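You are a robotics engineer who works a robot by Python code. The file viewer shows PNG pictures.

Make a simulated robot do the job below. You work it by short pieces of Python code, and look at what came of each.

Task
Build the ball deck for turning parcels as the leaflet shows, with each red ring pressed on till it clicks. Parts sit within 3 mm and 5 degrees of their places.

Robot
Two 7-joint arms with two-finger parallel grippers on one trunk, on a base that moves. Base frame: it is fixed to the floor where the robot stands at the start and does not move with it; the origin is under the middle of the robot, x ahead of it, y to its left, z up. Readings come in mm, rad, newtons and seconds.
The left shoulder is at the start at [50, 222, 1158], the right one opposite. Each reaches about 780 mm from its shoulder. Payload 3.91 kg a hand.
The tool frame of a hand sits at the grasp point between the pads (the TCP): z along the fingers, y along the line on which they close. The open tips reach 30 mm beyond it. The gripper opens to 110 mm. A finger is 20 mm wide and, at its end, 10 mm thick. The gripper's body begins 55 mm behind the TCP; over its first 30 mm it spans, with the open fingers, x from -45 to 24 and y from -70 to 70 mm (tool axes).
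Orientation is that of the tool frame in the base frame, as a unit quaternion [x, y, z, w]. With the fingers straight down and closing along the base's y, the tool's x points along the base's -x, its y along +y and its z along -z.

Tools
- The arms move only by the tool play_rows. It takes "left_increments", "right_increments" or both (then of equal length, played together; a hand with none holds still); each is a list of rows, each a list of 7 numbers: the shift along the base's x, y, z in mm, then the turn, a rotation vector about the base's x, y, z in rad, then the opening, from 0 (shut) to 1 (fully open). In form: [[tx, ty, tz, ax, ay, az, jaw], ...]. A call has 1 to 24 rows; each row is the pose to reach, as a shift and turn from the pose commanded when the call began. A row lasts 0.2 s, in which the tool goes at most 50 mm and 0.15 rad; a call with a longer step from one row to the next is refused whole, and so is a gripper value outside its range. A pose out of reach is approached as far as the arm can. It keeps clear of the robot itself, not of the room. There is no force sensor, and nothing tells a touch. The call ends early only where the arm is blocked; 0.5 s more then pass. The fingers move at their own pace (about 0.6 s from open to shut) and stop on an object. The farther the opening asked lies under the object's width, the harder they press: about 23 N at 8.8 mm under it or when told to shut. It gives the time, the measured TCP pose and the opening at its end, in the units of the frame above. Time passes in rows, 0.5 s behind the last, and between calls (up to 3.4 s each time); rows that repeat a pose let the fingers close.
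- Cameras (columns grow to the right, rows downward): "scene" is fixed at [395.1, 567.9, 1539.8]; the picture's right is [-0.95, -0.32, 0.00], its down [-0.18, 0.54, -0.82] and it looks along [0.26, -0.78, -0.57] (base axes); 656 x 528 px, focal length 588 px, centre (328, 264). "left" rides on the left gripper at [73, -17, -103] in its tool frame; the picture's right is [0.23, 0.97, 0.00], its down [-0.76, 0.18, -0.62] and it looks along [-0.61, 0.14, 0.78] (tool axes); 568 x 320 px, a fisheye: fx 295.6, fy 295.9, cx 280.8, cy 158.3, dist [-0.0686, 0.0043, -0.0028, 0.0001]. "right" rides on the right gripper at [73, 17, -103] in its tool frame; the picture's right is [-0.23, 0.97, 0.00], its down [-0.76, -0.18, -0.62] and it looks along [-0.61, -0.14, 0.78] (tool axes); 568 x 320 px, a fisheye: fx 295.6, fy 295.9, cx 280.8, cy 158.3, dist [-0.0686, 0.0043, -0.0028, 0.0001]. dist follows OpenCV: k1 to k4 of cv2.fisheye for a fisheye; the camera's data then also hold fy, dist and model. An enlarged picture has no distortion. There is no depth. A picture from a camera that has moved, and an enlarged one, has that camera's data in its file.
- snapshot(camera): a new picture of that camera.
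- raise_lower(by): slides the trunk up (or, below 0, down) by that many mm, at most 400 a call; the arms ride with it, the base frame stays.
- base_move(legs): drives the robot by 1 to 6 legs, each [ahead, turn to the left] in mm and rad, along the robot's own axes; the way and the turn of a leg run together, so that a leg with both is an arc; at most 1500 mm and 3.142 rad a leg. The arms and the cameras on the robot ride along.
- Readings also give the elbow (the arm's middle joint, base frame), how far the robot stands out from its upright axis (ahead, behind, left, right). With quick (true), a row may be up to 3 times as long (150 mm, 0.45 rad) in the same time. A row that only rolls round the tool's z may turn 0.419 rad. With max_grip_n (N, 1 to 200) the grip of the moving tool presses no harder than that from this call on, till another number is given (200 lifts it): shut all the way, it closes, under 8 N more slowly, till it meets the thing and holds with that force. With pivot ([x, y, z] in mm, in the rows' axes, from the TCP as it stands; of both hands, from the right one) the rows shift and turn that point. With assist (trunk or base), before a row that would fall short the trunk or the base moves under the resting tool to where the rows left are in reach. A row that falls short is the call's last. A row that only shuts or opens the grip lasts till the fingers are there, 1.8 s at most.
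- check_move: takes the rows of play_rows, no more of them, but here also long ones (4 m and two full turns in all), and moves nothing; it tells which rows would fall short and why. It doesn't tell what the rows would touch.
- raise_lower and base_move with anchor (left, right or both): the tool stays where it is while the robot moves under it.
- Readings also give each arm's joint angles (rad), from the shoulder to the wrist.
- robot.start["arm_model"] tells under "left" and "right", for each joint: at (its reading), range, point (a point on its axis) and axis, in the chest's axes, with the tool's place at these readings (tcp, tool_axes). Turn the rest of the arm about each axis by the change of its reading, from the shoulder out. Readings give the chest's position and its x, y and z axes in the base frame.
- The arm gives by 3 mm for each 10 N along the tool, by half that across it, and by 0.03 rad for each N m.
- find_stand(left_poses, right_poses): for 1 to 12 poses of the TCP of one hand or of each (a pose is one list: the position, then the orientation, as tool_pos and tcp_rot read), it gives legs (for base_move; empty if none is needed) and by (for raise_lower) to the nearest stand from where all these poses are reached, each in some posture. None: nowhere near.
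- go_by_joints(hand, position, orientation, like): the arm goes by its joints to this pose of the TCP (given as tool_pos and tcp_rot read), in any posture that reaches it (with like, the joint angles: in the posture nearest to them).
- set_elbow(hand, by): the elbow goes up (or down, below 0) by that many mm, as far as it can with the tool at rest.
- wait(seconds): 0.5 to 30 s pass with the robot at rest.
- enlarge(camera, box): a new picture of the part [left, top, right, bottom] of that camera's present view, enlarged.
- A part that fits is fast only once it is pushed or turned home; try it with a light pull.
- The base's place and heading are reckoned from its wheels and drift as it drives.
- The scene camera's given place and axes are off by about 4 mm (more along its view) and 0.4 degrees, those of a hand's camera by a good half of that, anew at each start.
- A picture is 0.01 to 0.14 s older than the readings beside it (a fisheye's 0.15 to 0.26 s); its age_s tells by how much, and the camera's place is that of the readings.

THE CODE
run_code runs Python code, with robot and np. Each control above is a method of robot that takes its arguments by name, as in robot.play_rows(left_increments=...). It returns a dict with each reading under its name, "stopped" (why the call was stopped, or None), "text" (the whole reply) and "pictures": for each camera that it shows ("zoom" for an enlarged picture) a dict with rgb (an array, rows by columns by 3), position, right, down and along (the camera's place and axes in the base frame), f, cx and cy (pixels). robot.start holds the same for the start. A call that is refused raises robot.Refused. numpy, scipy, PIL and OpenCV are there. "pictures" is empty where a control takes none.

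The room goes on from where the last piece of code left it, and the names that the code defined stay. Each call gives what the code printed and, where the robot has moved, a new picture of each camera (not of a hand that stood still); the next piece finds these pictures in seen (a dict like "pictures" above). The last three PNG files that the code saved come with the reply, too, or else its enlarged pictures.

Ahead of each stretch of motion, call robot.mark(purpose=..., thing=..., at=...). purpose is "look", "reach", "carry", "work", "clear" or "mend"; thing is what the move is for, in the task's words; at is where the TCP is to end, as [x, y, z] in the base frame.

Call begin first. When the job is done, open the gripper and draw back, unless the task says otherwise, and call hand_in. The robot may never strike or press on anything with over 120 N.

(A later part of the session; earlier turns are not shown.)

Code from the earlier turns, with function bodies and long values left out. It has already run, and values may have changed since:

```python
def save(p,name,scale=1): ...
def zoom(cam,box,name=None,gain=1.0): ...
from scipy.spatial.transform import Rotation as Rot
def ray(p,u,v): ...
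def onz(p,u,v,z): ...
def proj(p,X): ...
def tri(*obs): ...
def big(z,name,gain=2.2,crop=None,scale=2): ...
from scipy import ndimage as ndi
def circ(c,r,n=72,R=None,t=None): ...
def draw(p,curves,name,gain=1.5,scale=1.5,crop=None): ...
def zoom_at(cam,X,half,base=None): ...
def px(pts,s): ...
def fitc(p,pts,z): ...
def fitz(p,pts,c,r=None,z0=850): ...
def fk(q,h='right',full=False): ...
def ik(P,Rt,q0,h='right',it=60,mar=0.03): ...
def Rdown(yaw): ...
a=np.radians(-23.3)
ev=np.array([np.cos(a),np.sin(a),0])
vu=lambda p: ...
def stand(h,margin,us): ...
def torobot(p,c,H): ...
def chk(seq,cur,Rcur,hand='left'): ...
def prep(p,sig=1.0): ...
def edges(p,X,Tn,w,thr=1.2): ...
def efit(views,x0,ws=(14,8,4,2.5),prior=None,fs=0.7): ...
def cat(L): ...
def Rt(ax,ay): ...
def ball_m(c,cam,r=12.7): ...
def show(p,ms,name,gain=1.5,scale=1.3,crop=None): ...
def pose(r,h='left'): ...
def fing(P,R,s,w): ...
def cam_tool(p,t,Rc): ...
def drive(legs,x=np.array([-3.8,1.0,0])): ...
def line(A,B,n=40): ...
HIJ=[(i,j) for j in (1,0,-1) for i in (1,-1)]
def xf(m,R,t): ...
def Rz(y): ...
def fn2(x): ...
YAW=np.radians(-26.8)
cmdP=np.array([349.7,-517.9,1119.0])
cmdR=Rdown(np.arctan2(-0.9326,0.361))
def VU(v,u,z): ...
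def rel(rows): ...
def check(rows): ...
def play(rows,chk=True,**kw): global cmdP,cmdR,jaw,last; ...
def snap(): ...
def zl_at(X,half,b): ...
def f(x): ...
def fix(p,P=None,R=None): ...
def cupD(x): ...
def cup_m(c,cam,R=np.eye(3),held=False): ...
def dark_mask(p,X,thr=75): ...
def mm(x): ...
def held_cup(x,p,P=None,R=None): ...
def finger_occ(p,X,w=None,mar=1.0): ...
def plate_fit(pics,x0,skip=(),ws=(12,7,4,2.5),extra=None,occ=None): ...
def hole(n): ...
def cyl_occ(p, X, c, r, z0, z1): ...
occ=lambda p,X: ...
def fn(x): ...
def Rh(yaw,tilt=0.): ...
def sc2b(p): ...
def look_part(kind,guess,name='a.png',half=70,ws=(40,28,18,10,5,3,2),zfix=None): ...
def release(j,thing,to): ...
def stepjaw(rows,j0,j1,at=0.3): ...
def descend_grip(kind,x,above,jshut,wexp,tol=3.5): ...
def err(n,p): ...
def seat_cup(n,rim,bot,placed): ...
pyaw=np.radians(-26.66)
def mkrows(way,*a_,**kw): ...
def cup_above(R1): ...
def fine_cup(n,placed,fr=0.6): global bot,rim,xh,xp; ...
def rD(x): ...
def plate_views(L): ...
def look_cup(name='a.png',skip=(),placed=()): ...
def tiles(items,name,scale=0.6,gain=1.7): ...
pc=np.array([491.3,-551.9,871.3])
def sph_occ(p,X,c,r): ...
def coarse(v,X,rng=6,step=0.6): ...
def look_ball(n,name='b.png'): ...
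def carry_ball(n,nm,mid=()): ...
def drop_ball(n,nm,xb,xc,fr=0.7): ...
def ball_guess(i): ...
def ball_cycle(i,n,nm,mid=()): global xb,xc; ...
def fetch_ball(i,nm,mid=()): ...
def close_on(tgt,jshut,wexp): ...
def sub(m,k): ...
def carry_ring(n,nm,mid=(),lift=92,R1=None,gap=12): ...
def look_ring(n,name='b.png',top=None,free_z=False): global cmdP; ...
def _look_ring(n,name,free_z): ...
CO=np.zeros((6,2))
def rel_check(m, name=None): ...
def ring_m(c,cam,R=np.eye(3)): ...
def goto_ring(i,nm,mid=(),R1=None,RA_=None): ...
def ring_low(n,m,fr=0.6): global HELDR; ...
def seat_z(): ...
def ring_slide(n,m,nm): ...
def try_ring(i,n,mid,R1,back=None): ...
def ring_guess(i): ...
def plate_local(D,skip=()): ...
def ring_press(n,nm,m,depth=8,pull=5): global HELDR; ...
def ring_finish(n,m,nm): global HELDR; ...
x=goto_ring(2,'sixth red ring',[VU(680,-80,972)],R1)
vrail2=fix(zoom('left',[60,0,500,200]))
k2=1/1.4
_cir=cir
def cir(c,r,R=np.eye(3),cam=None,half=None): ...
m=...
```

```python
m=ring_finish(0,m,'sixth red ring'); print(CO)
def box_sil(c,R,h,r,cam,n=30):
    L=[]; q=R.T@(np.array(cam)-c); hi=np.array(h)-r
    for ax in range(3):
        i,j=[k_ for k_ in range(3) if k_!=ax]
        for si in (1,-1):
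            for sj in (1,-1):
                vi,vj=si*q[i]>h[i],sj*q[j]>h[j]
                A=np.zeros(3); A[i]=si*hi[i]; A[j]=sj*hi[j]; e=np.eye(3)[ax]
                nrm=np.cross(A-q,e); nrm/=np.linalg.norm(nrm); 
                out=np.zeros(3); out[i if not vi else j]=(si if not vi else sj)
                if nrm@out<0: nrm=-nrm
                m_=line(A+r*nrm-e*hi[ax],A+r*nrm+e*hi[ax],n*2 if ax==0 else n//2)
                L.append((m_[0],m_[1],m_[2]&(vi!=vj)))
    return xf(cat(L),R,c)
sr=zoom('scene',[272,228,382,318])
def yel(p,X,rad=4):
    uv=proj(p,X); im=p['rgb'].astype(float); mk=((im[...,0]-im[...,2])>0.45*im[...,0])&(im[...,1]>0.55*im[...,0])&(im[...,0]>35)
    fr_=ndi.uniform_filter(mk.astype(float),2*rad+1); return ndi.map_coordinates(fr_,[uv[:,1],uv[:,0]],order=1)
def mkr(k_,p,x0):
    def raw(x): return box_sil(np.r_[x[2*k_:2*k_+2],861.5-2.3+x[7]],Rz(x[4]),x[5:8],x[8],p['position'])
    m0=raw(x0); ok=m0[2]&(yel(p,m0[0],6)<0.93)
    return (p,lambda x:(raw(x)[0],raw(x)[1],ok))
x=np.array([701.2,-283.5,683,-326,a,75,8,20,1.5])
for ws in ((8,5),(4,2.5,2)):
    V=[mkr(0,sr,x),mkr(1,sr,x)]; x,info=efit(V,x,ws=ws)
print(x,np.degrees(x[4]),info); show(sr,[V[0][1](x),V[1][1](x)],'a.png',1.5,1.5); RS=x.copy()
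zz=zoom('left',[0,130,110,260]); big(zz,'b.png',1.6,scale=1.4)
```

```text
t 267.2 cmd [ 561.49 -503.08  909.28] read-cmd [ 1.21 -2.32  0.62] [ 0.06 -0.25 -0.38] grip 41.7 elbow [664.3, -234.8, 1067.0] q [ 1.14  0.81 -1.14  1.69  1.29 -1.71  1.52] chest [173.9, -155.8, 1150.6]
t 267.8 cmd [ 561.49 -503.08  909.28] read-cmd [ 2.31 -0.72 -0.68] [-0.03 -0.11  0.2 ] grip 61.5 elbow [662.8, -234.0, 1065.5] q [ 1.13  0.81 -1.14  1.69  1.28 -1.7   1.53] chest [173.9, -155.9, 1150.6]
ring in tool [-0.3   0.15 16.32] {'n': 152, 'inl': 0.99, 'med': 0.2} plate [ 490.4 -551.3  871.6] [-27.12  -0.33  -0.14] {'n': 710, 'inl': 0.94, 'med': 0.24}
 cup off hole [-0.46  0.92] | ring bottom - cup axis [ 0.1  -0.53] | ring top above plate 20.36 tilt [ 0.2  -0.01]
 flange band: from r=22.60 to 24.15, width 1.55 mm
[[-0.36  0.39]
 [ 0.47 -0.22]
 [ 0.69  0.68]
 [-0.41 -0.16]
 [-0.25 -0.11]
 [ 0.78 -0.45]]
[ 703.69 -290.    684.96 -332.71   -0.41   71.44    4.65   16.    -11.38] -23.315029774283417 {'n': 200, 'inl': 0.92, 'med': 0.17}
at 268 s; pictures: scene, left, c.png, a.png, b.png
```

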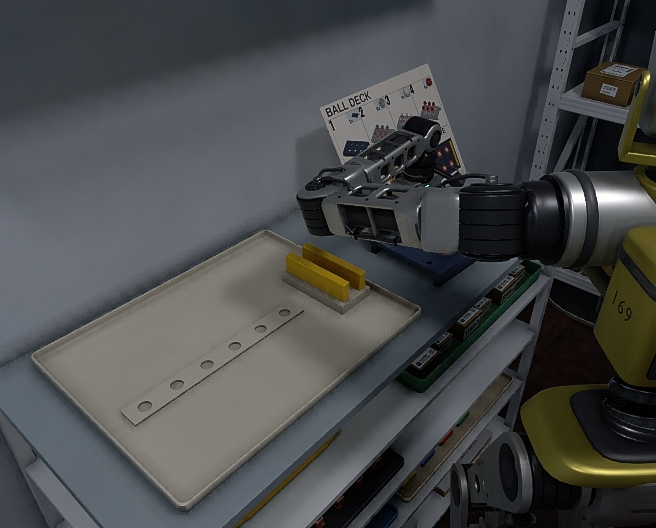

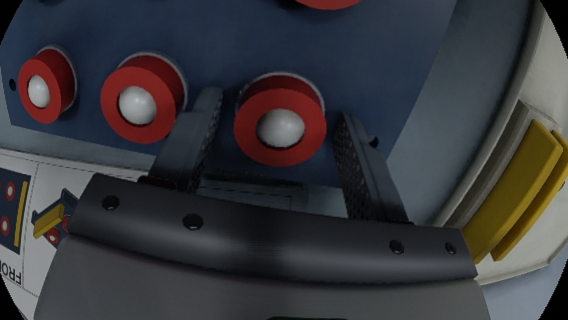

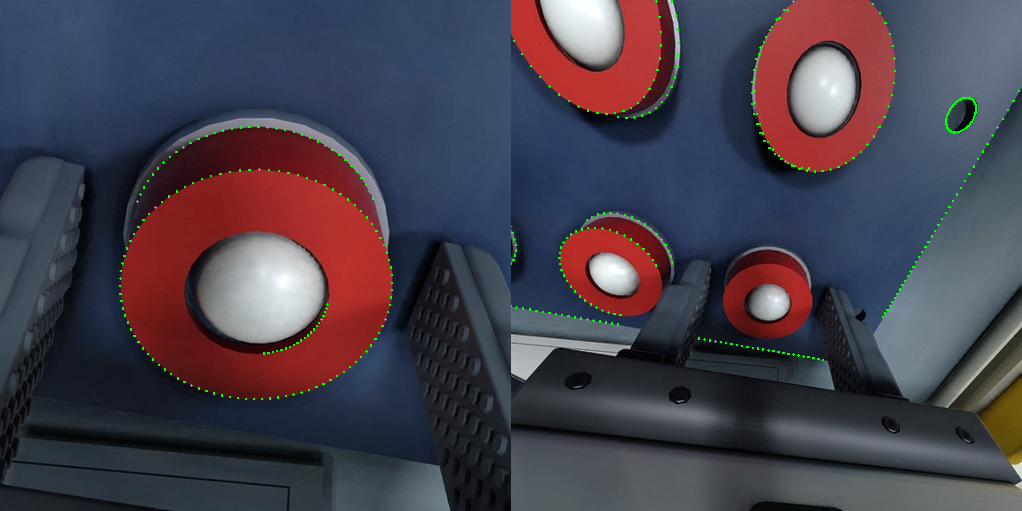

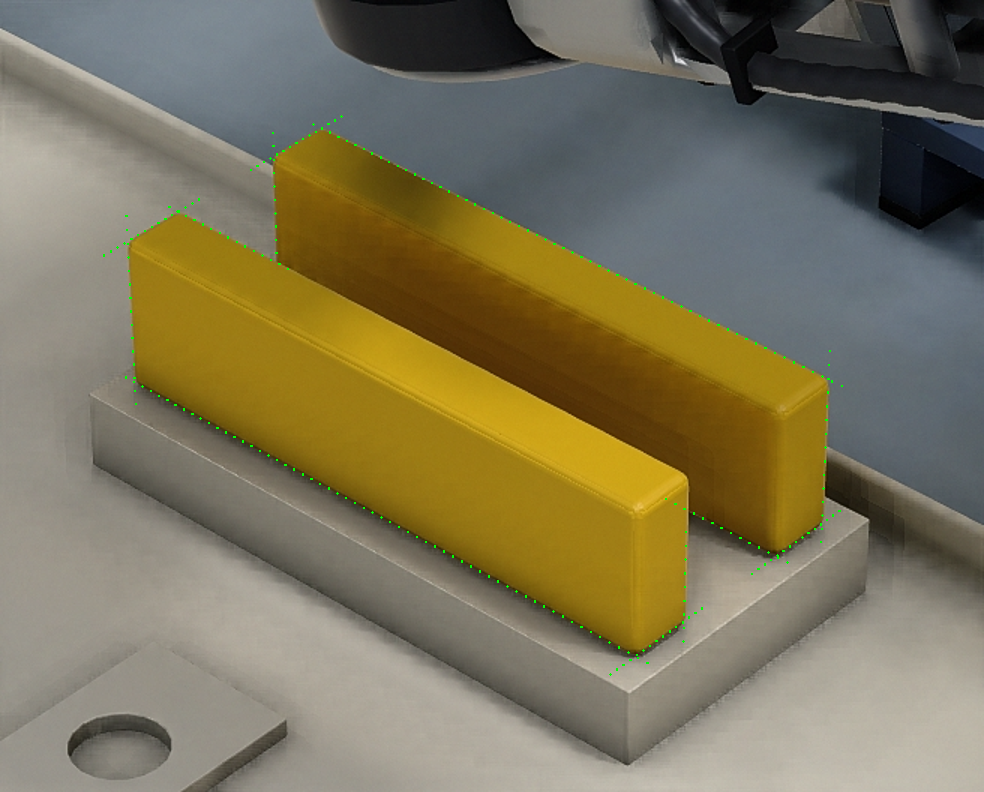

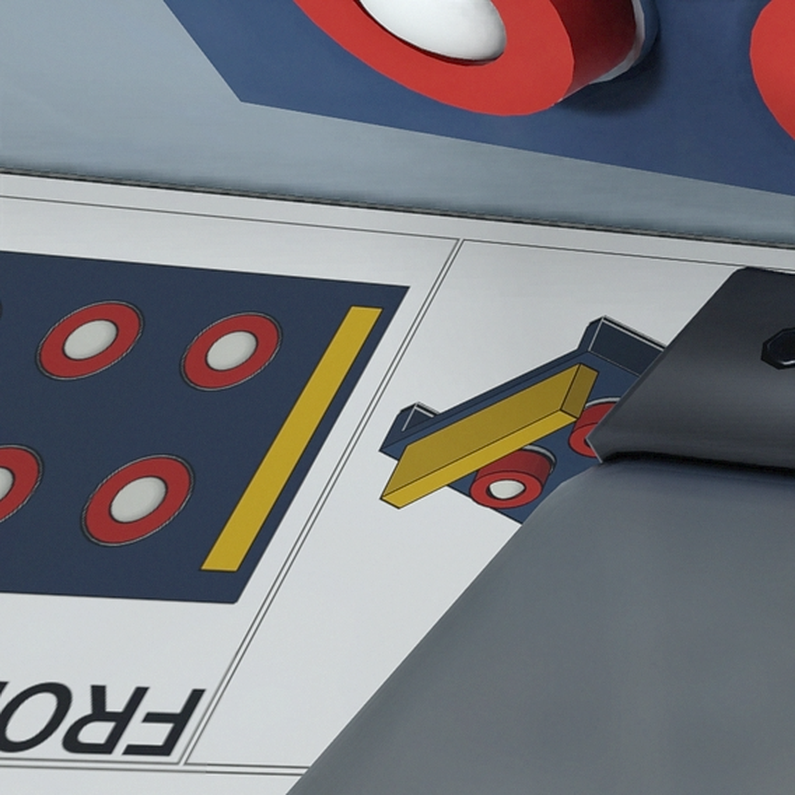

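```python
x=np.array([701.2,-283.5,683,-326,a,75,8,20,2.0])
for ws in ((8,5),(4,2.5,2)):
    V=[mkr(0,sr,x),mkr(1,sr,x)]; x,info=efit(V,x,ws=ws,prior=lambda y:(y[8]-2)*100)
print(x,np.degrees(x[4]),info); RS=x.copy()
rA=np.r_[RS[0:2]+[-3,2.2],901.5]; rB=np.r_[RS[2:4]+[-2.8,2.6],901.5]; print(vu(rA),vu(rB))
def slot(j): return pc+Rz(pyaw)@np.array([0,j*133.,0])
R1=Rh(a); g=rA+[0,0,14]; hov=g+[0,0,34]
rows=mkrows([cmdP+[0,0,62],hov+[0,0,22],hov],R1)
for gg,j in ((rB+[0,0,14],1),(rA+[0,0,14],-1)):
    h2=slot(j)+[0,0,85]
    bk=mkrows([gg+[0,0,75],VU(690,-140,992),h2+[0,0,36],h2] if j<0 else [gg+[0,0,70],h2+[0,0,30],h2],Rh(pyaw),P=gg,R0=R1)
    print(check([(cmdP+[0,0,60],cmdR,.3),(gg+[0,0,50],R1,.3),(gg,R1,.3)]+bk+[(h2-[0,0,35],Rh(pyaw),.3)]))
```

```text
[ 701.76 -284.85  683.36 -327.45   -0.41   74.99    8.42   19.89    2.  ] -23.324650947763896 {'n': 256, 'inl': 0.93, 'med': 0.16}
[754.  17.] [754. -29.]
every row is in reach
every row is in reach
at 268 s; pictures: scene
```

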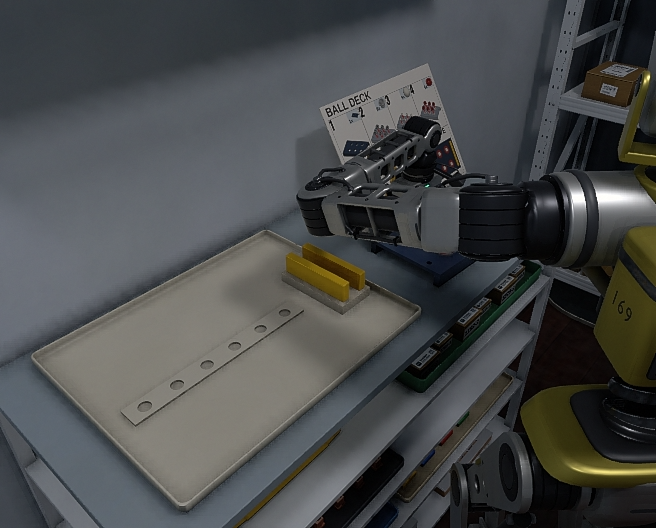

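```python
g=rB+[0,0,14]; hov=g+[0,0,32]
robot.mark(purpose='reach',thing='first yellow rail',at=g.tolist())
play(stepjaw(mkrows([cmdP+[0,0,62],hov+[0,0,24],hov],R1,rf=(.3,.85)),0.56,0.29,0.4))
RHD=np.array([75,8.0,20.])
def rail_views():
    return [fix(zoom('left',[60,0,500,200])),fix(zoom('left',[170,0,400,170]))]
W=rail_views()
def mkr2(p,f,x0,occ=None):
    m0=f(x0,p); ok=m0[2]&(yel(p,m0[0],6)<0.93)&~finger_occ(p,m0[0],mar=1.5)
    if occ is not None: ok&=~occ(p,m0[0])
    def fn(x):
        q=f(x,p); return q[0],q[1],ok
    return (p,fn)
def f2(x,p): return cat([box_sil(np.r_[x[2*k_:2*k_+2],x[5]-20],Rz(x[4]),[75,x[6],20],2,p['position']) for k_ in (0,1)])
x=np.r_[rA[:2],rB[:2],a,901.5,8.]
for ws in ((16,10),(8,5),(4,2.5,2)):
    V=[mkr2(p,f2,x) for p in W]; x,info=efit(V,x,ws=ws,prior=lambda y:(y[5]-901.5)/0.3)
print(x,np.degrees(x[4]),info,np.hypot(*(x[:2]-x[2:4])),cmdR.T@(np.r_[x[2:4],x[5]]-cmdP)); tiles([(p,[f(x)]) for p,f in V],'a.png',1.0,1.4)
```

```text
t 270.3 cmd [ 680.56 -324.85  947.5 ] read-cmd [ 0.14 -1.85 -1.3 ] [-0.22  0.05 -0.13] grip 31.6 elbow [684.1, -32.8, 1145.6] q [ 0.96  1.56 -1.    2.01  1.54 -1.53  1.24] chest [173.9, -156.0, 1150.6]
[ 697.23 -279.41  679.23 -321.88   -0.4   902.7     8.74] -23.010825933855987 {'n': 537, 'inl': 0.95, 'med': 0.3} 46.129876954045535 [ 2.39  2.2  44.8 ]
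at 270 s; pictures: scene, left, a.png
```

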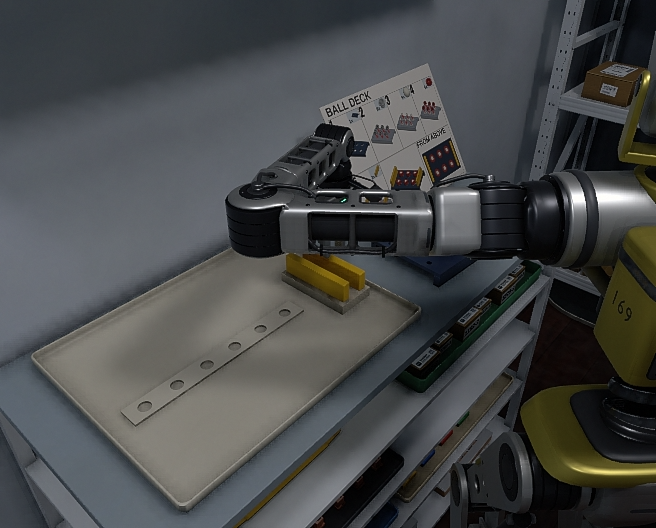

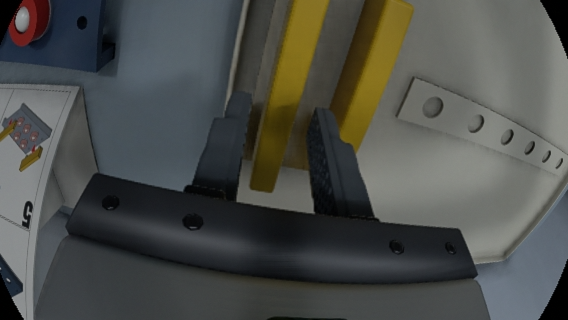

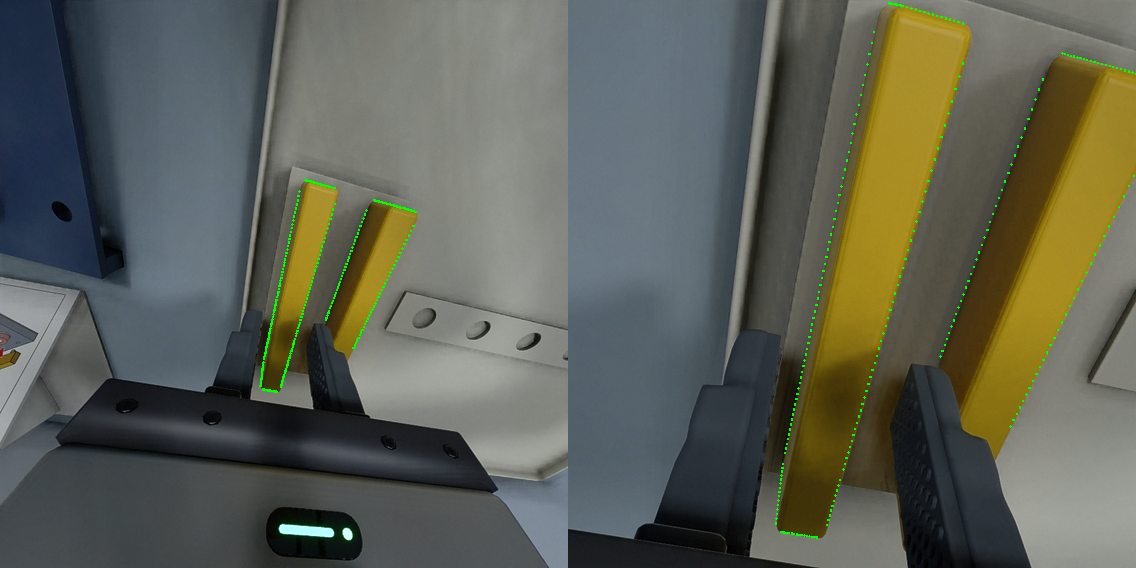

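```python
def ypic(p):
    q=dict(p); im=p['rgb'].astype(float); y=ndi.gaussian_filter(np.clip((im[...,0]+im[...,1])/2-im[...,2],0,None),1.0)
    q['_g']=np.stack([y,y,y],-1)*0.8; return q
Wy=[ypic(p) for p in W]
def f2(x,p): return cat([box_sil(np.r_[x[2*k_:2*k_+2],x[5]-20],Rz(x[4]+x[7]*k_),[75,x[6],20],2,p['position']) for k_ in (0,1)])
x=np.r_[x[:6],8.,0]
for ws in ((12,8,5),(4,2.5,2)):
    V=[mkr2(p,f2,x) for p in Wy]; x,info=efit(V,x,ws=ws)
print(x,np.degrees([x[4],x[4]+x[7]]),info,np.hypot(*(x[:2]-x[2:4])),cmdR.T@(np.r_[x[2:4],x[5]]-cmdP)); tiles([(p,[f(x)]) for p,f in V],'a.png',1.0,1.4)
xr2=x.copy()
x=RS.copy(); sy=ypic(sr)
for ws in ((8,5),(4,2.5,2)):
    V=[mkr(0,sy,x),mkr(1,sy,x)]; x,info=efit(V,x,ws=ws,prior=lambda y:(y[8]-2)*100)
print(x,np.degrees(x[4]),info)
```

```text
[ 697.29 -278.93  679.59 -320.62   -0.38  902.98    7.66   -0.02] [-21.99 -23.1 ] {'n': 494, 'inl': 0.81, 'med': 0.39} 45.29353279510774 [ 2.57  3.5  44.52]
[ 702.11 -285.7   683.65 -328.27   -0.41   74.99    8.61   19.58    2.  ] -23.360078595330403 {'n': 256, 'inl': 1.0, 'med': 0.06}
at 270 s; pictures: a.png
```

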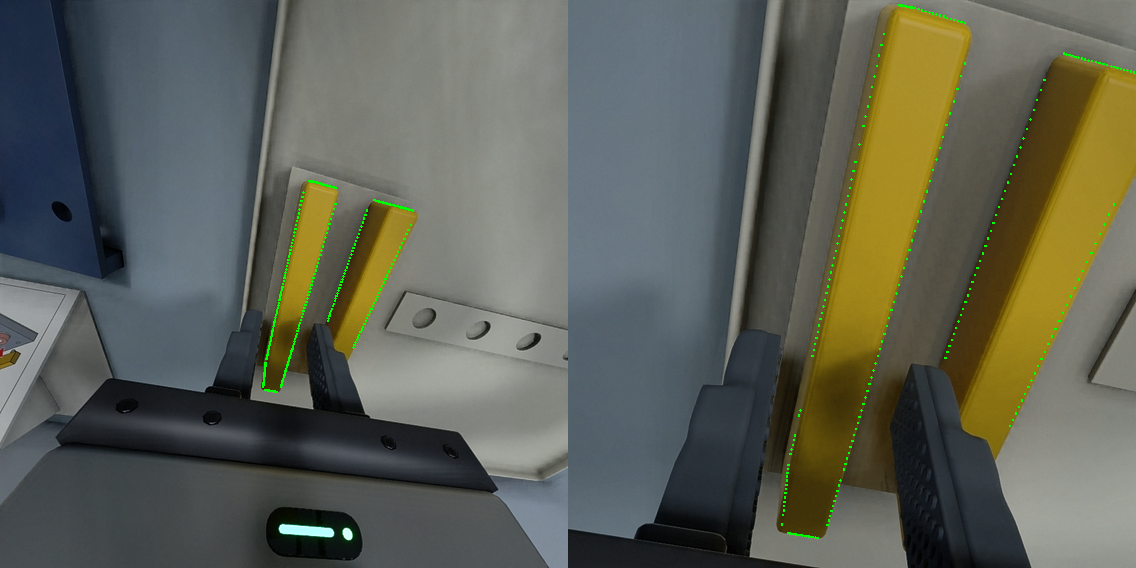

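```python
e1=fix(zoom('left',[275,0,345,30])); big(e1,'a.png',1.5,scale=1.5)
e2=fix(zoom('left',[235,150,295,205])); big(e2,'b.png',2,scale=1.2)
print(proj(e1,[np.r_[xr2[2:4],902.7]-75*ev])*1.5)
e3=fix(zoom('left',[230,0,420,60])); big(e3,'c.png',1.5,scale=1.5)
```

```text
[[ 606.42 -239.75]]
at 270 s; pictures: a.png, b.png, c.png
```

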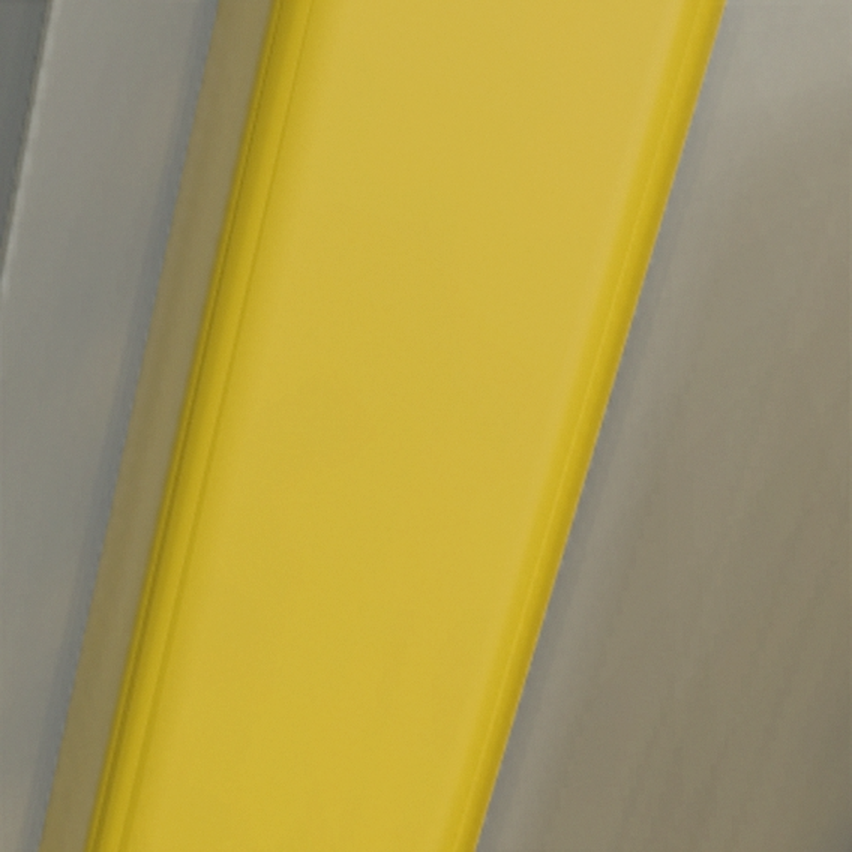

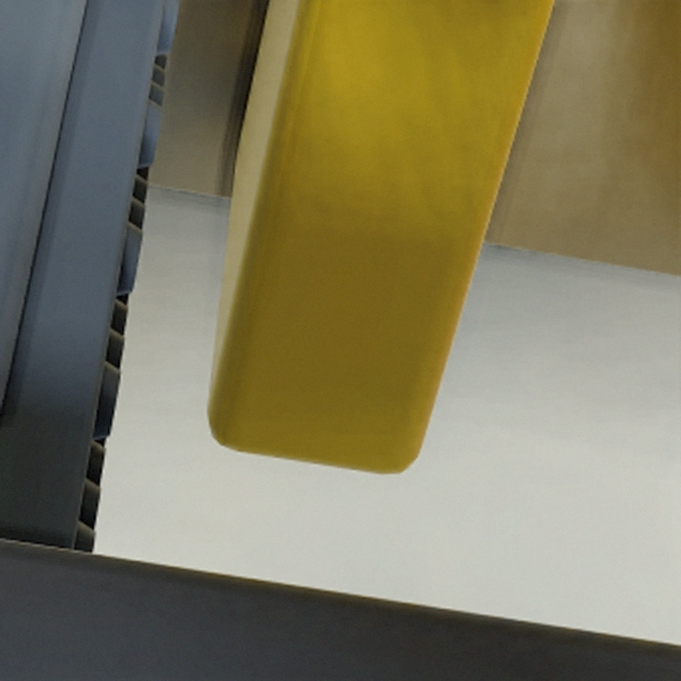

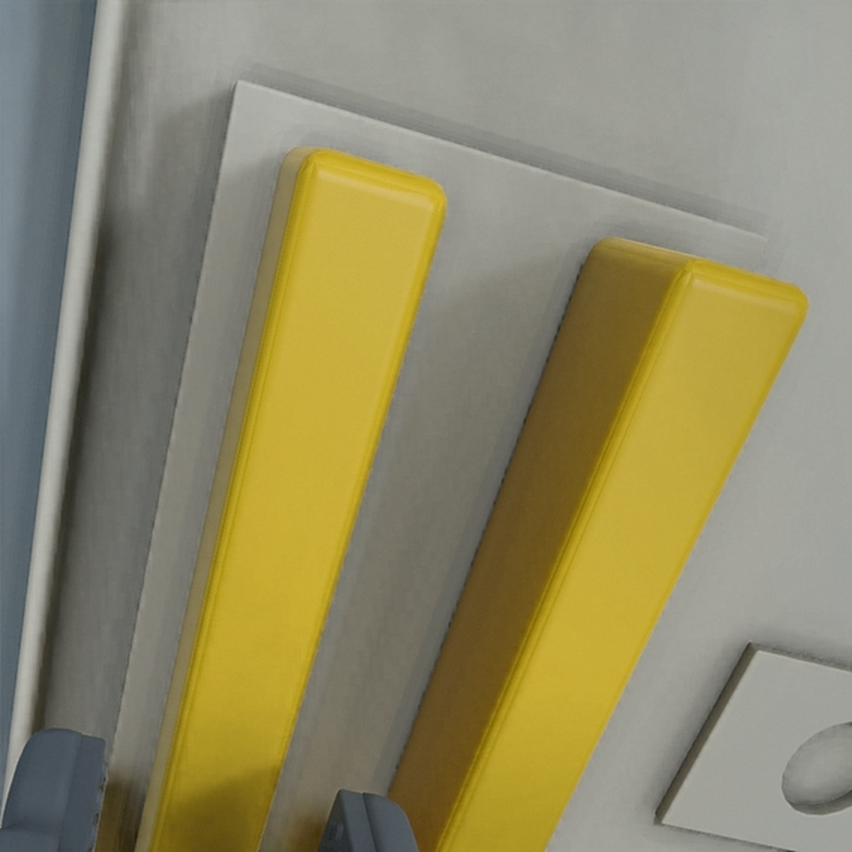

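```python
def top_m(c,R,hw,hl=75.,r=2.5):
    z=-r*0.85
    L=[line([-hl+r,s*hw,z],[hl-r,s*hw,z],70) for s in (1,-1)]+[line([-hl,-hw+r,z],[-hl,hw-r,z],25),line([hl-0.3,-hw+r,z*0.5],[hl-0.3,hw-r,z*0.5],15)]
    return xf(cat(L),R,np.array(c))
def f3(x,p): return top_m(x[:3],Rz(x[3]),x[4])
def mkr3(p,f,x0):
    m0=f(x0,p); ok=m0[2]&~finger_occ(p,m0[0],mar=1.5)
    def fn(x):
        q=f(x,p); return q[0],q[1],ok
    return (p,fn)
x=np.r_[679.2,-321.9,902.7,a,8.7]
V=[mkr3(ypic(p),f3,x) for p in (W[1],e2,e3)]; x,info=efit(V,x,ws=(10,6,4,2.5))
print(x,np.degrees(x[3]),info,cmdR.T@(x[:3]-cmdP)); tiles([(p,[f(x)]) for p,f in V],'a.png',0.8,1.4)
```

```text
[ 679.14 -321.71  903.29   -0.4     8.81] -22.979687745540257 {'n': 344, 'inl': 0.92, 'med': 0.16} [ 2.55  2.32 44.21]
at 270 s; pictures: a.png
```

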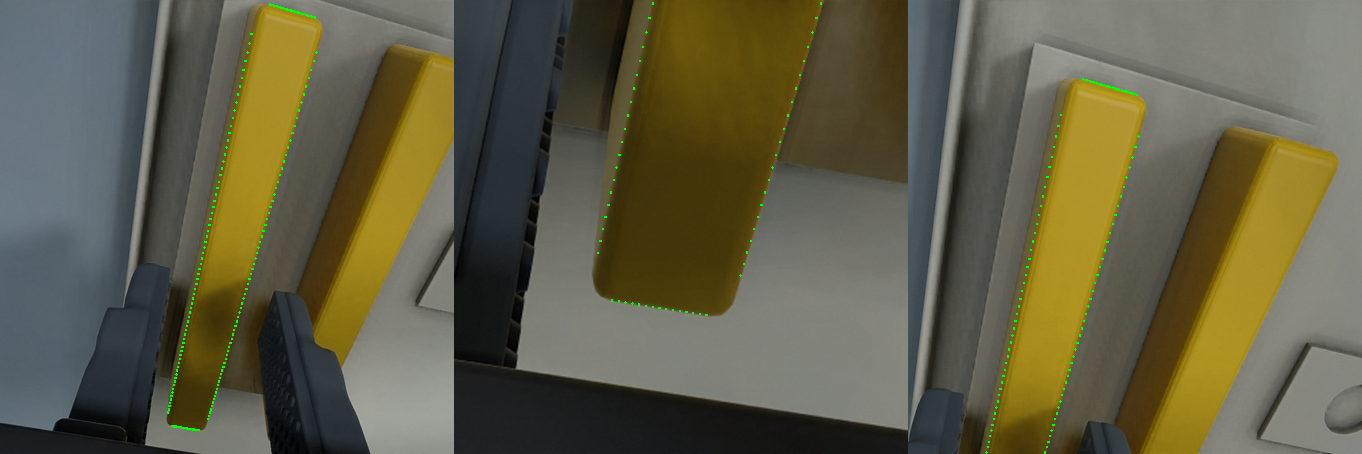

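```python
HW=8.85
def look_rail_tray(c,yaw,name='a.png'):
    P_=[ypic(fix(zoom('left',b))) for b in ([150,0,420,190],[200,0,440,60])]
    f=lambda x,p: top_m(x[:3],Rz(x[3]),HW)
    x=np.r_[c,yaw]; V=[mkr3(p,f,x) for p in P_]
    x,info=efit(V,x,ws=(20,12,7,4,2.5),prior=lambda y:(y[2]-c[2])/1.0)
    print('rail',x[:3],np.degrees(x[3]),info,'tool',cmdR.T@(x[:3]-cmdP)); tiles([(p,[f_(x)]) for p,f_ in V],name,0.8,1.4); return x,info
tgt=np.array([679.4,-322.2,916.0]); R1=Rh(np.radians(-23.05))
play(mkrows([tgt+[0,0,20],tgt],R1,vmax=14,acc=7,rad=8,soft=2.0,rf=(0,.5)))
x,info=look_rail_tray(tgt-[0,0,14],np.radians(-23))
e=cmdR.T@(x[:3]+[0,0,14]-cmdP)
if info['inl']>0.75 and np.abs(e).max()<3.5:
    close_on(np.r_[x[:2],916.0],0.0,16.5)
```

```text
t 271.6 cmd [ 679.4 -322.2  916. ] read-cmd [ 0.5 -0.5 -2.5] [-0.22  0.05 -0.38] grip 31.6 elbow [682.0, -36.0, 1145.0] q [ 0.9   1.56 -1.05  2.01  1.5  -1.43  1.25] chest [173.9, -155.9, 1150.6]
rail [ 679.39 -322.56  903.19] -22.68691264399663 {'n': 241, 'inl': 0.89, 'med': 0.15} tool [-0.13 -0.34 12.81]
t 272.2 cmd [ 679.4 -322.2  916. ] read-cmd [ 0.1 -0.9 -1.2] [-0.14 -0.09 -0.13] grip 17.6 elbow [682.0, -36.0, 1145.0] q [ 0.9   1.56 -1.05  2.01  1.5  -1.44  1.26] chest [173.9, -155.9, 1150.6]
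at 272 s; pictures: scene, left, a.png
```

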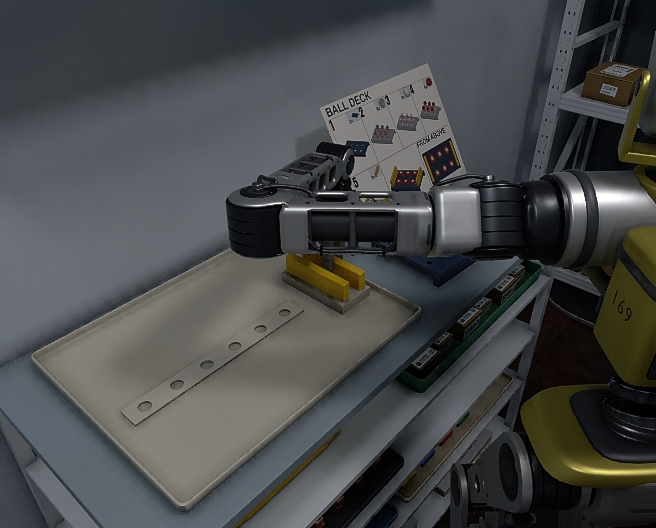

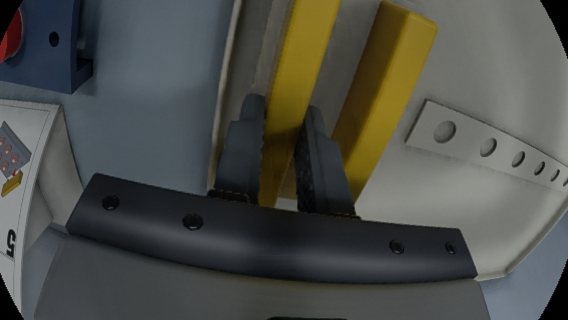

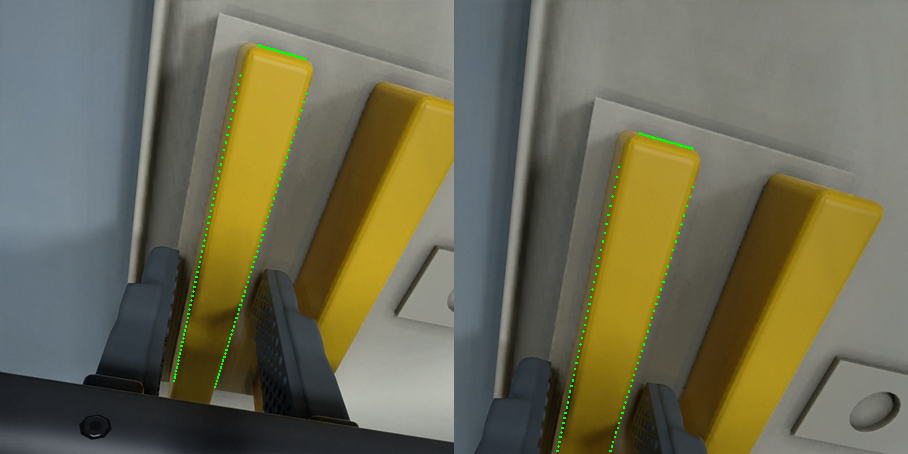

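```python
x,info=look_rail_tray(cmdP-[0,0,13],np.radians(-23),'c.png')
HR=cmdR.T@(x[:3]-cmdP); HRyaw=x[3]-np.radians(-23.05); print(HR,np.degrees(HRyaw))
pyaw=np.radians(-26.78); R1=Rh(pyaw-HRyaw)
hov=slot(-1)+[0,0,40+26]-R1@HR
robot.mark(purpose='carry',thing='first yellow rail into its holes',at=(hov-[0,0,26]).tolist())
play(mkrows([cmdP+[0,0,76],VU(685,-150,993),hov+[0,0,42],hov],R1,rf=(.25,.75)))
Rr=robot.snapshot(camera='right')['pictures']['right']; u,v=proj(Rr,slot(-1)+[0,0,20])[0]; print(u,v)
zr1=zoom('right',[int(u-50),int(v-50),min(int(u+50),568),int(v+50)]); big(zr1,'a.png',2,scale=1.6)
sh=zoom('scene',[272,228,382,318]); big(sh,'b.png',1.5,scale=1.3)
```

```text
rail [ 679.76 -322.16  903.45] -23.179057348626202 {'n': 203, 'inl': 0.97, 'med': 0.12} tool [-0.31  0.18 12.55]
[-0.31  0.18 12.55] -0.12905734862620002
t 275.9 cmd [ 431.02 -670.66  949.85] read-cmd [ 1.18 -0.64 -1.05] [-0.09  0.14 -0.17] grip 17.5 elbow [515.7, -394.5, 1126.8] q [ 1.47  0.1  -1.38  0.84  1.38 -1.64  1.46] chest [174.0, -155.5, 1151.5]
506.63241141452954 135.25203504893892
at 276 s; pictures: scene, left, c.png, a.png, b.png
```

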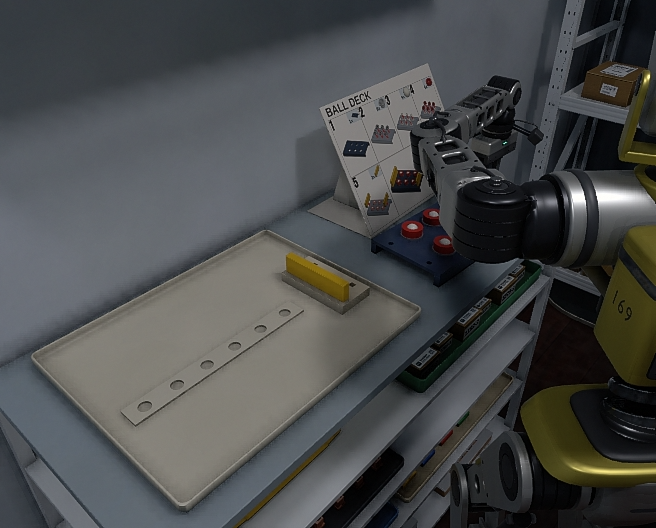

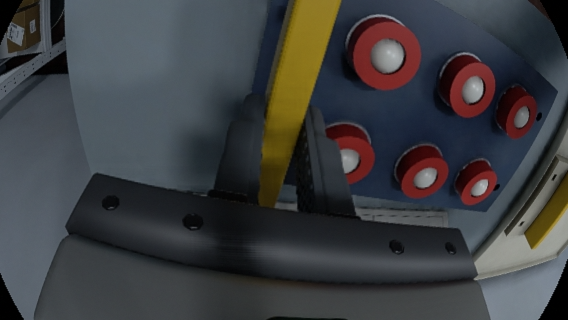

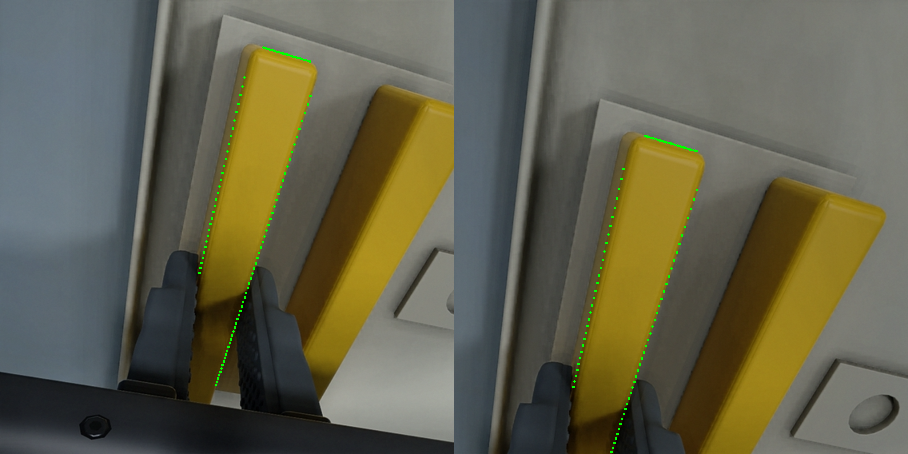

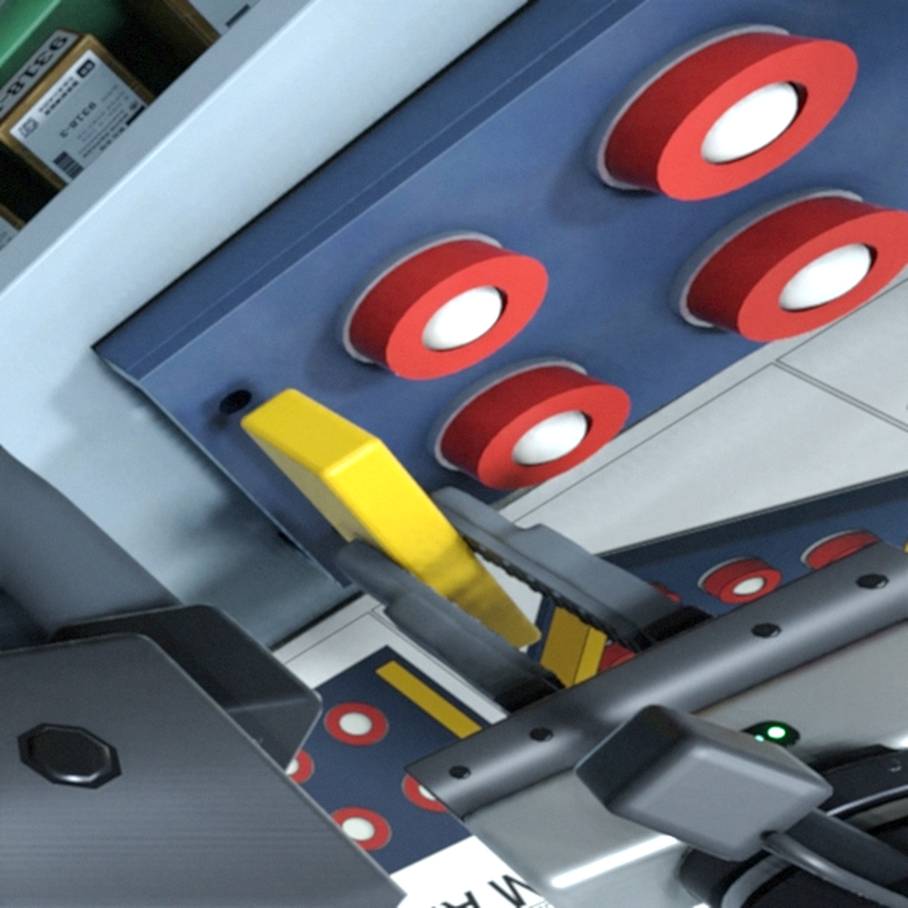

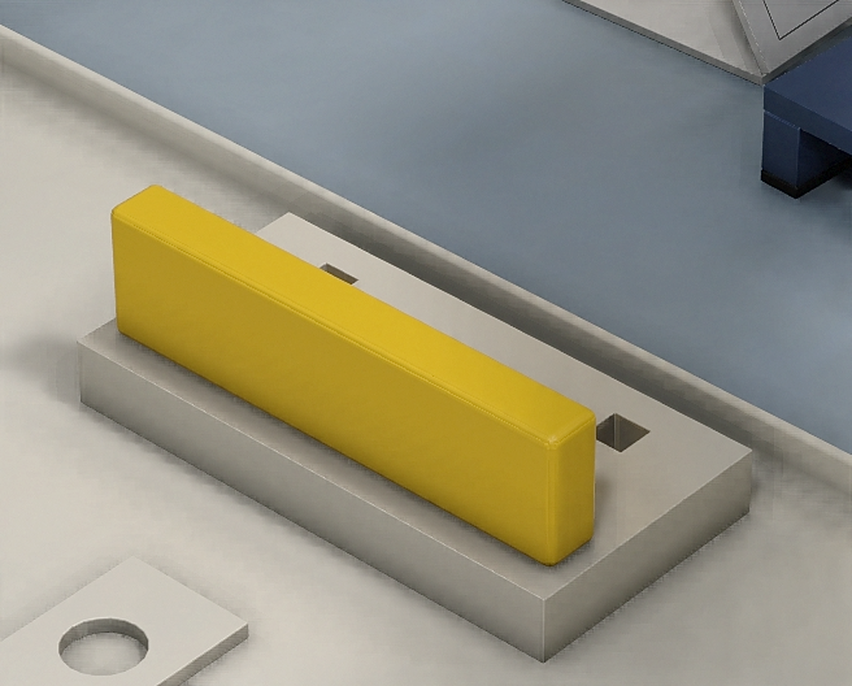

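```python
for pts in ([(616,413),(651,431),(619,452)],[(327,263),(358,279)]):
    print([ (Rz(-a)@(onz(sh,*p,859.2)-np.r_[RS[2:4],859.2]))[:2] for p in px(pts,1.3)])
RAILS={}
def box_occ(p,X,c,R,h):
    o=R.T@(p['position']-c); d=(X-c)@R-o; h=np.array(h)
    t0=(-h-o)/(d+1e-9); t1=(h-o)/(d+1e-9); a_=np.minimum(t0,t1).max(1); b_=np.maximum(t0,t1).min(1)
    return (a_<b_)&(a_<1)&(b_>0)
def look_rail(j,name='b.png',top=None):
    global cmdP
    keep=cmdP.copy()
    if top is not None: cmdP=np.r_[cmdP[:2],pc[2]+top-(cmdR@HR)[2]]
    try: return _look_rail(j,name)
    finally: cmdP=keep
def _look_rail(j,name):
    L=fix(snap()); rc=cmdP+cmdR@HR
    Pz=[fix(zoom('left',b)) for b in ([150,0,420,190],[200,0,440,60])]
    W=[fix(zoom('left',b)) for b in ([60,0,500,200],[300,0,568,230] if j<0 else [0,0,270,230])]+Pz
    f=lambda x,p: top_m(x[:3],Rz(x[3])@Rot.from_euler('y',x[4]).as_matrix(),HW)
    x=np.r_[rc,pyaw,0]; V1=[mkr3(ypic(p),f,x) for p in Pz]
    xr,i1=efit(V1,x,ws=(14,8,4,2.5),prior=lambda y:np.r_[(y[2]-rc[2])/0.5,y[4]/0.005])
    Rr_=Rz(xr[3])@Rot.from_euler('y',xr[4]).as_matrix()
    def occ(p,X,own=None):
        o=finger_occ(p,X,mar=2)|box_occ(p,X,xr[:3]-[0,0,20],Rr_,[76.5,10.3,21])
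        for jj in RAILS:
            if jj!=j: o|=box_occ(p,X,slot(jj)+[0,0,20],Rz(pyaw),[77,11,21])
        for k_ in range(6):
            if k_!=own: h=hole(k_); o|=cyl_occ(p,X,h,26,pc[2]+2,pc[2]+4)|cyl_occ(p,X,h,24.5,pc[2]+4,pc[2]+22)
        return o
    hv,hu=90,150; cam=Rz(pyaw).T@(L['position']-pc)
    LL=[cir([i*50,jj*133,0],5.48) for i in (1,-1) for jj in (1,-1)]+[line([hv,-hu,0],[hv,hu,0],100),line([-hv,-hu,0],[-hv,hu,0],160),line([-hv,hu,0],[hv,hu,0],120),line([-hv,-hu,0],[hv,-hu,0],120)]
    PL=cat([sub(l,2) for l in LL[:4]]+LL[4:])
    def model(x,p):
        Rl=Rt(x[4],x[5]); Rp=Rl@Rz(x[3]); parts=[xf(PL,Rp,x[:3])]; z=Rl[:,2]
        for k_,(i,jj) in enumerate(HIJ):
            c=x[:3]+Rp@np.array([i*42+x[6+2*k_],jj*75+x[7+2*k_],20.2]); parts.append(sub(cat([cir(c,22.56,Rl),cir(c-16.2*z,24,Rl,p['position'],(.2,1.1))]),2))
        return parts
    def mk(p,x0):
        mask=np.concatenate([m[2]&~occ(p,m[0],None if i==0 else i-1) for i,m in enumerate(model(x0,p))])
        def fn(x):
            m=cat(model(x,p)); return m[0],m[1],mask
        return (p,fn)
    x=np.r_[pc,pyaw,-.003,-.006,CO.ravel()]
    pri=lambda x:np.r_[(x[6:18]-CO.ravel())/0.3,(x[4:6]-[-.003,-.006])/0.003]
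    x,i2=efit([mk(p,x) for p in W[:1]],x,ws=(8,5,3),prior=pri)
    x,i2=efit([mk(p,x) for p in W[:2]],x,ws=(8,4),prior=pri)
    V=[mk(p,x) for p in W]; x,i2=efit(V,x,ws=(5,3,2.2),prior=pri)
    Rp=Rt(x[4],x[5])@Rz(x[3])
    # the rail is square to the pads: take its roll from the hand
    yv=cmdR[:,1]; xv=Rr_[:,0]-yv*0; zv=np.cross(xv,yv); zv/=np.linalg.norm(zv)
    pins=[Rp.T@(xr[:3]+s*50*xv-52*zv-x[:3])-[s*50,j*133,0] for s in (1,-1)]; top=Rp.T@(xr[:3]-x[:3])
    print('rail in tool',cmdR.T@(xr[:3]-cmdP),'yaw',round(np.degrees(xr[3]),2),'pitch',round(np.degrees(xr[4]),2),i1,'| plate',x[:3],np.degrees(x[3:6]),i2)
    print(' pin offsets far',pins[0][:2],'near',pins[1][:2],'rail top above plate %.2f'%top[2],'dyaw %.2f'%np.degrees(xr[3]-x[3]),'ring offsets',x[6:].round(1))
    tiles([(W[0],[V[0][1](x)]),(W[1],[V[1][1](x)]),(W[3],[V[3][1](x),V1[1][1](xr)])],name,0.8,1.6)
    return dict(e=-np.r_[((pins[0]+pins[1])/2)[:2],0],dyaw=x[3]-xr[3],top=top[2],x=x,xr=xr,ok=min(i1['inl'],i2['inl'])>0.8)
m=look_rail(-1)
```

```text
[array([-44.77,  -5.68]), array([-56.26,  -5.71]), array([-55.85,   6.43])]
[array([55.62, -5.92]), array([44.42, -5.93])]
rail in tool [-0.25  0.13 12.55] yaw -26.87 pitch 0.02 {'n': 207, 'inl': 0.96, 'med': 0.12} | plate [ 490.99 -553.69  871.47] [-26.58  -0.03  -0.43] {'n': 2017, 'inl': 0.91, 'med': 0.23}
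 pin offsets far [-0.97  1.49] near [-0.97  1.99] rail top above plate 66.22 dyaw -0.29 ring offsets [-0.4  2.  -0.7  0.6  0.4  2.3 -0.9  1.8 -0.6  1.5  0.3  1.2]
at 276 s; pictures: b.png
```

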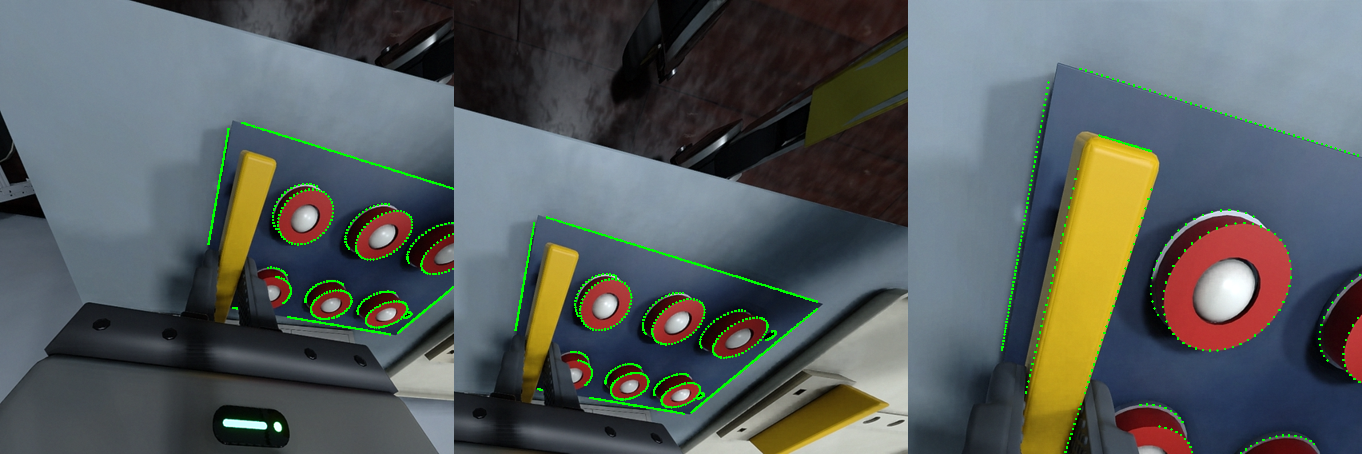

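```python
def edges(p,X,Tn,w,thr=1.2):
    g=prep(p); uv=proj(p,X); t=proj(p,X+Tn*0.05)-uv; t/=np.linalg.norm(t,axis=1,keepdims=True)+1e-12
    n=np.stack([t[:,1],-t[:,0]],1); s=np.arange(-w-1,w+1.01,0.5); acc=0
    for o in (-1.5,0,1.5):
        Q=uv[:,None]+n[:,None]*s[None,:,None]+t[:,None]*o
        acc=acc+np.stack([ndi.map_coordinates(g[...,c],[Q[...,1],Q[...,0]],order=1,mode='nearest') for c in range(3)],-1)/3
    d=np.linalg.norm(acc[:,2:]-acc[:,:-2],axis=-1); ss=s[1:-1]
    lm=np.zeros_like(d,bool); lm[:,1:-1]=(d[:,1:-1]>=d[:,2:])&(d[:,1:-1]>=d[:,:-2])
    sc=d*lm*np.exp(-0.5*(ss/(1.0*w))**2)
    i=np.clip(sc.argmax(1),1,len(ss)-2); r=np.arange(len(X))
    y0,y1,y2=d[r,i-1],d[r,i],d[r,i+1]; off=np.clip(0.5*(y0-y2)/np.minimum(y0-2*y1+y2,-1e-6),-1,1)*0.5
    E=uv+n*(ss[i]+off)[:,None]; H,W=g.shape[:2]
    ok=(sc.max(1)>0)&(y1>2.0)&(uv[:,0]>3)&(uv[:,0]<W-4)&(uv[:,1]>3)&(uv[:,1]<H-4)
    return E,n,ok
m=look_rail(-1)
```

```text
rail in tool [-0.25  0.14 12.56] yaw -26.86 pitch 0.02 {'n': 207, 'inl': 0.96, 'med': 0.13} | plate [ 491.01 -553.66  871.41] [-26.59  -0.02  -0.44] {'n': 2013, 'inl': 0.88, 'med': 0.22}
 pin offsets far [-0.96  1.46] near [-0.95  1.95] rail top above plate 66.29 dyaw -0.28 ring offsets [-0.3  2.1 -0.7  0.7  0.6  2.5 -0.9  2.  -0.4  1.5  0.3  1.2]
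at 276 s; pictures: b.png
```

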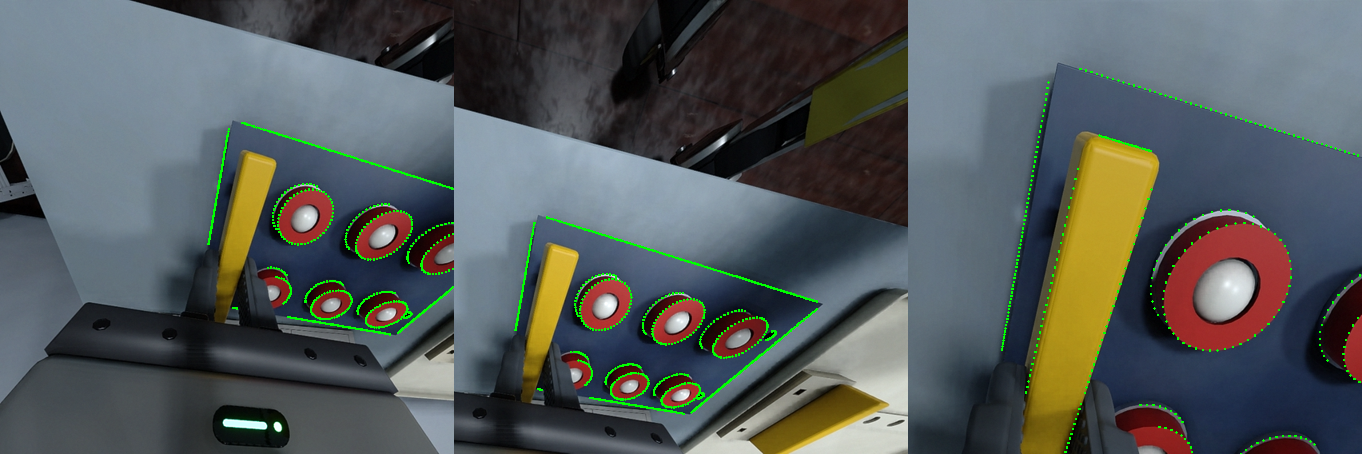

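```python
zc=fix(zoom('left',[235,0,335,40])); x=m['x']; Rp=Rt(x[4],x[5])@Rz(x[3])
draw(zc,[xf(line([-90,-150,0],[90,-150,0],100),Rp,x[:3])[0]],'a.png',2.0,1.6)
g=prep(zc); print(zc['rgb'][200,40:200:5].T)
```

```text
[[56 57 55 54 55 55 56 56 56 53 55 55 54 55 55 53 53 53 52 53 53 57 57 57 58 60 56 48 40 33 24 16]
 [65 65 64 64 64 64 64 65 63 62 63 63 62 64 64 61 62 61 60 62 63 66 66 67 68 69 65 57 49 42 33 22]
 [72 73 71 70 71 71 71 71 71 69 70 71 70 71 70 68 69 69 69 70 71 74 74 75 76 76 74 65 57 50 40 28]]
at 276 s; pictures: a.png
```

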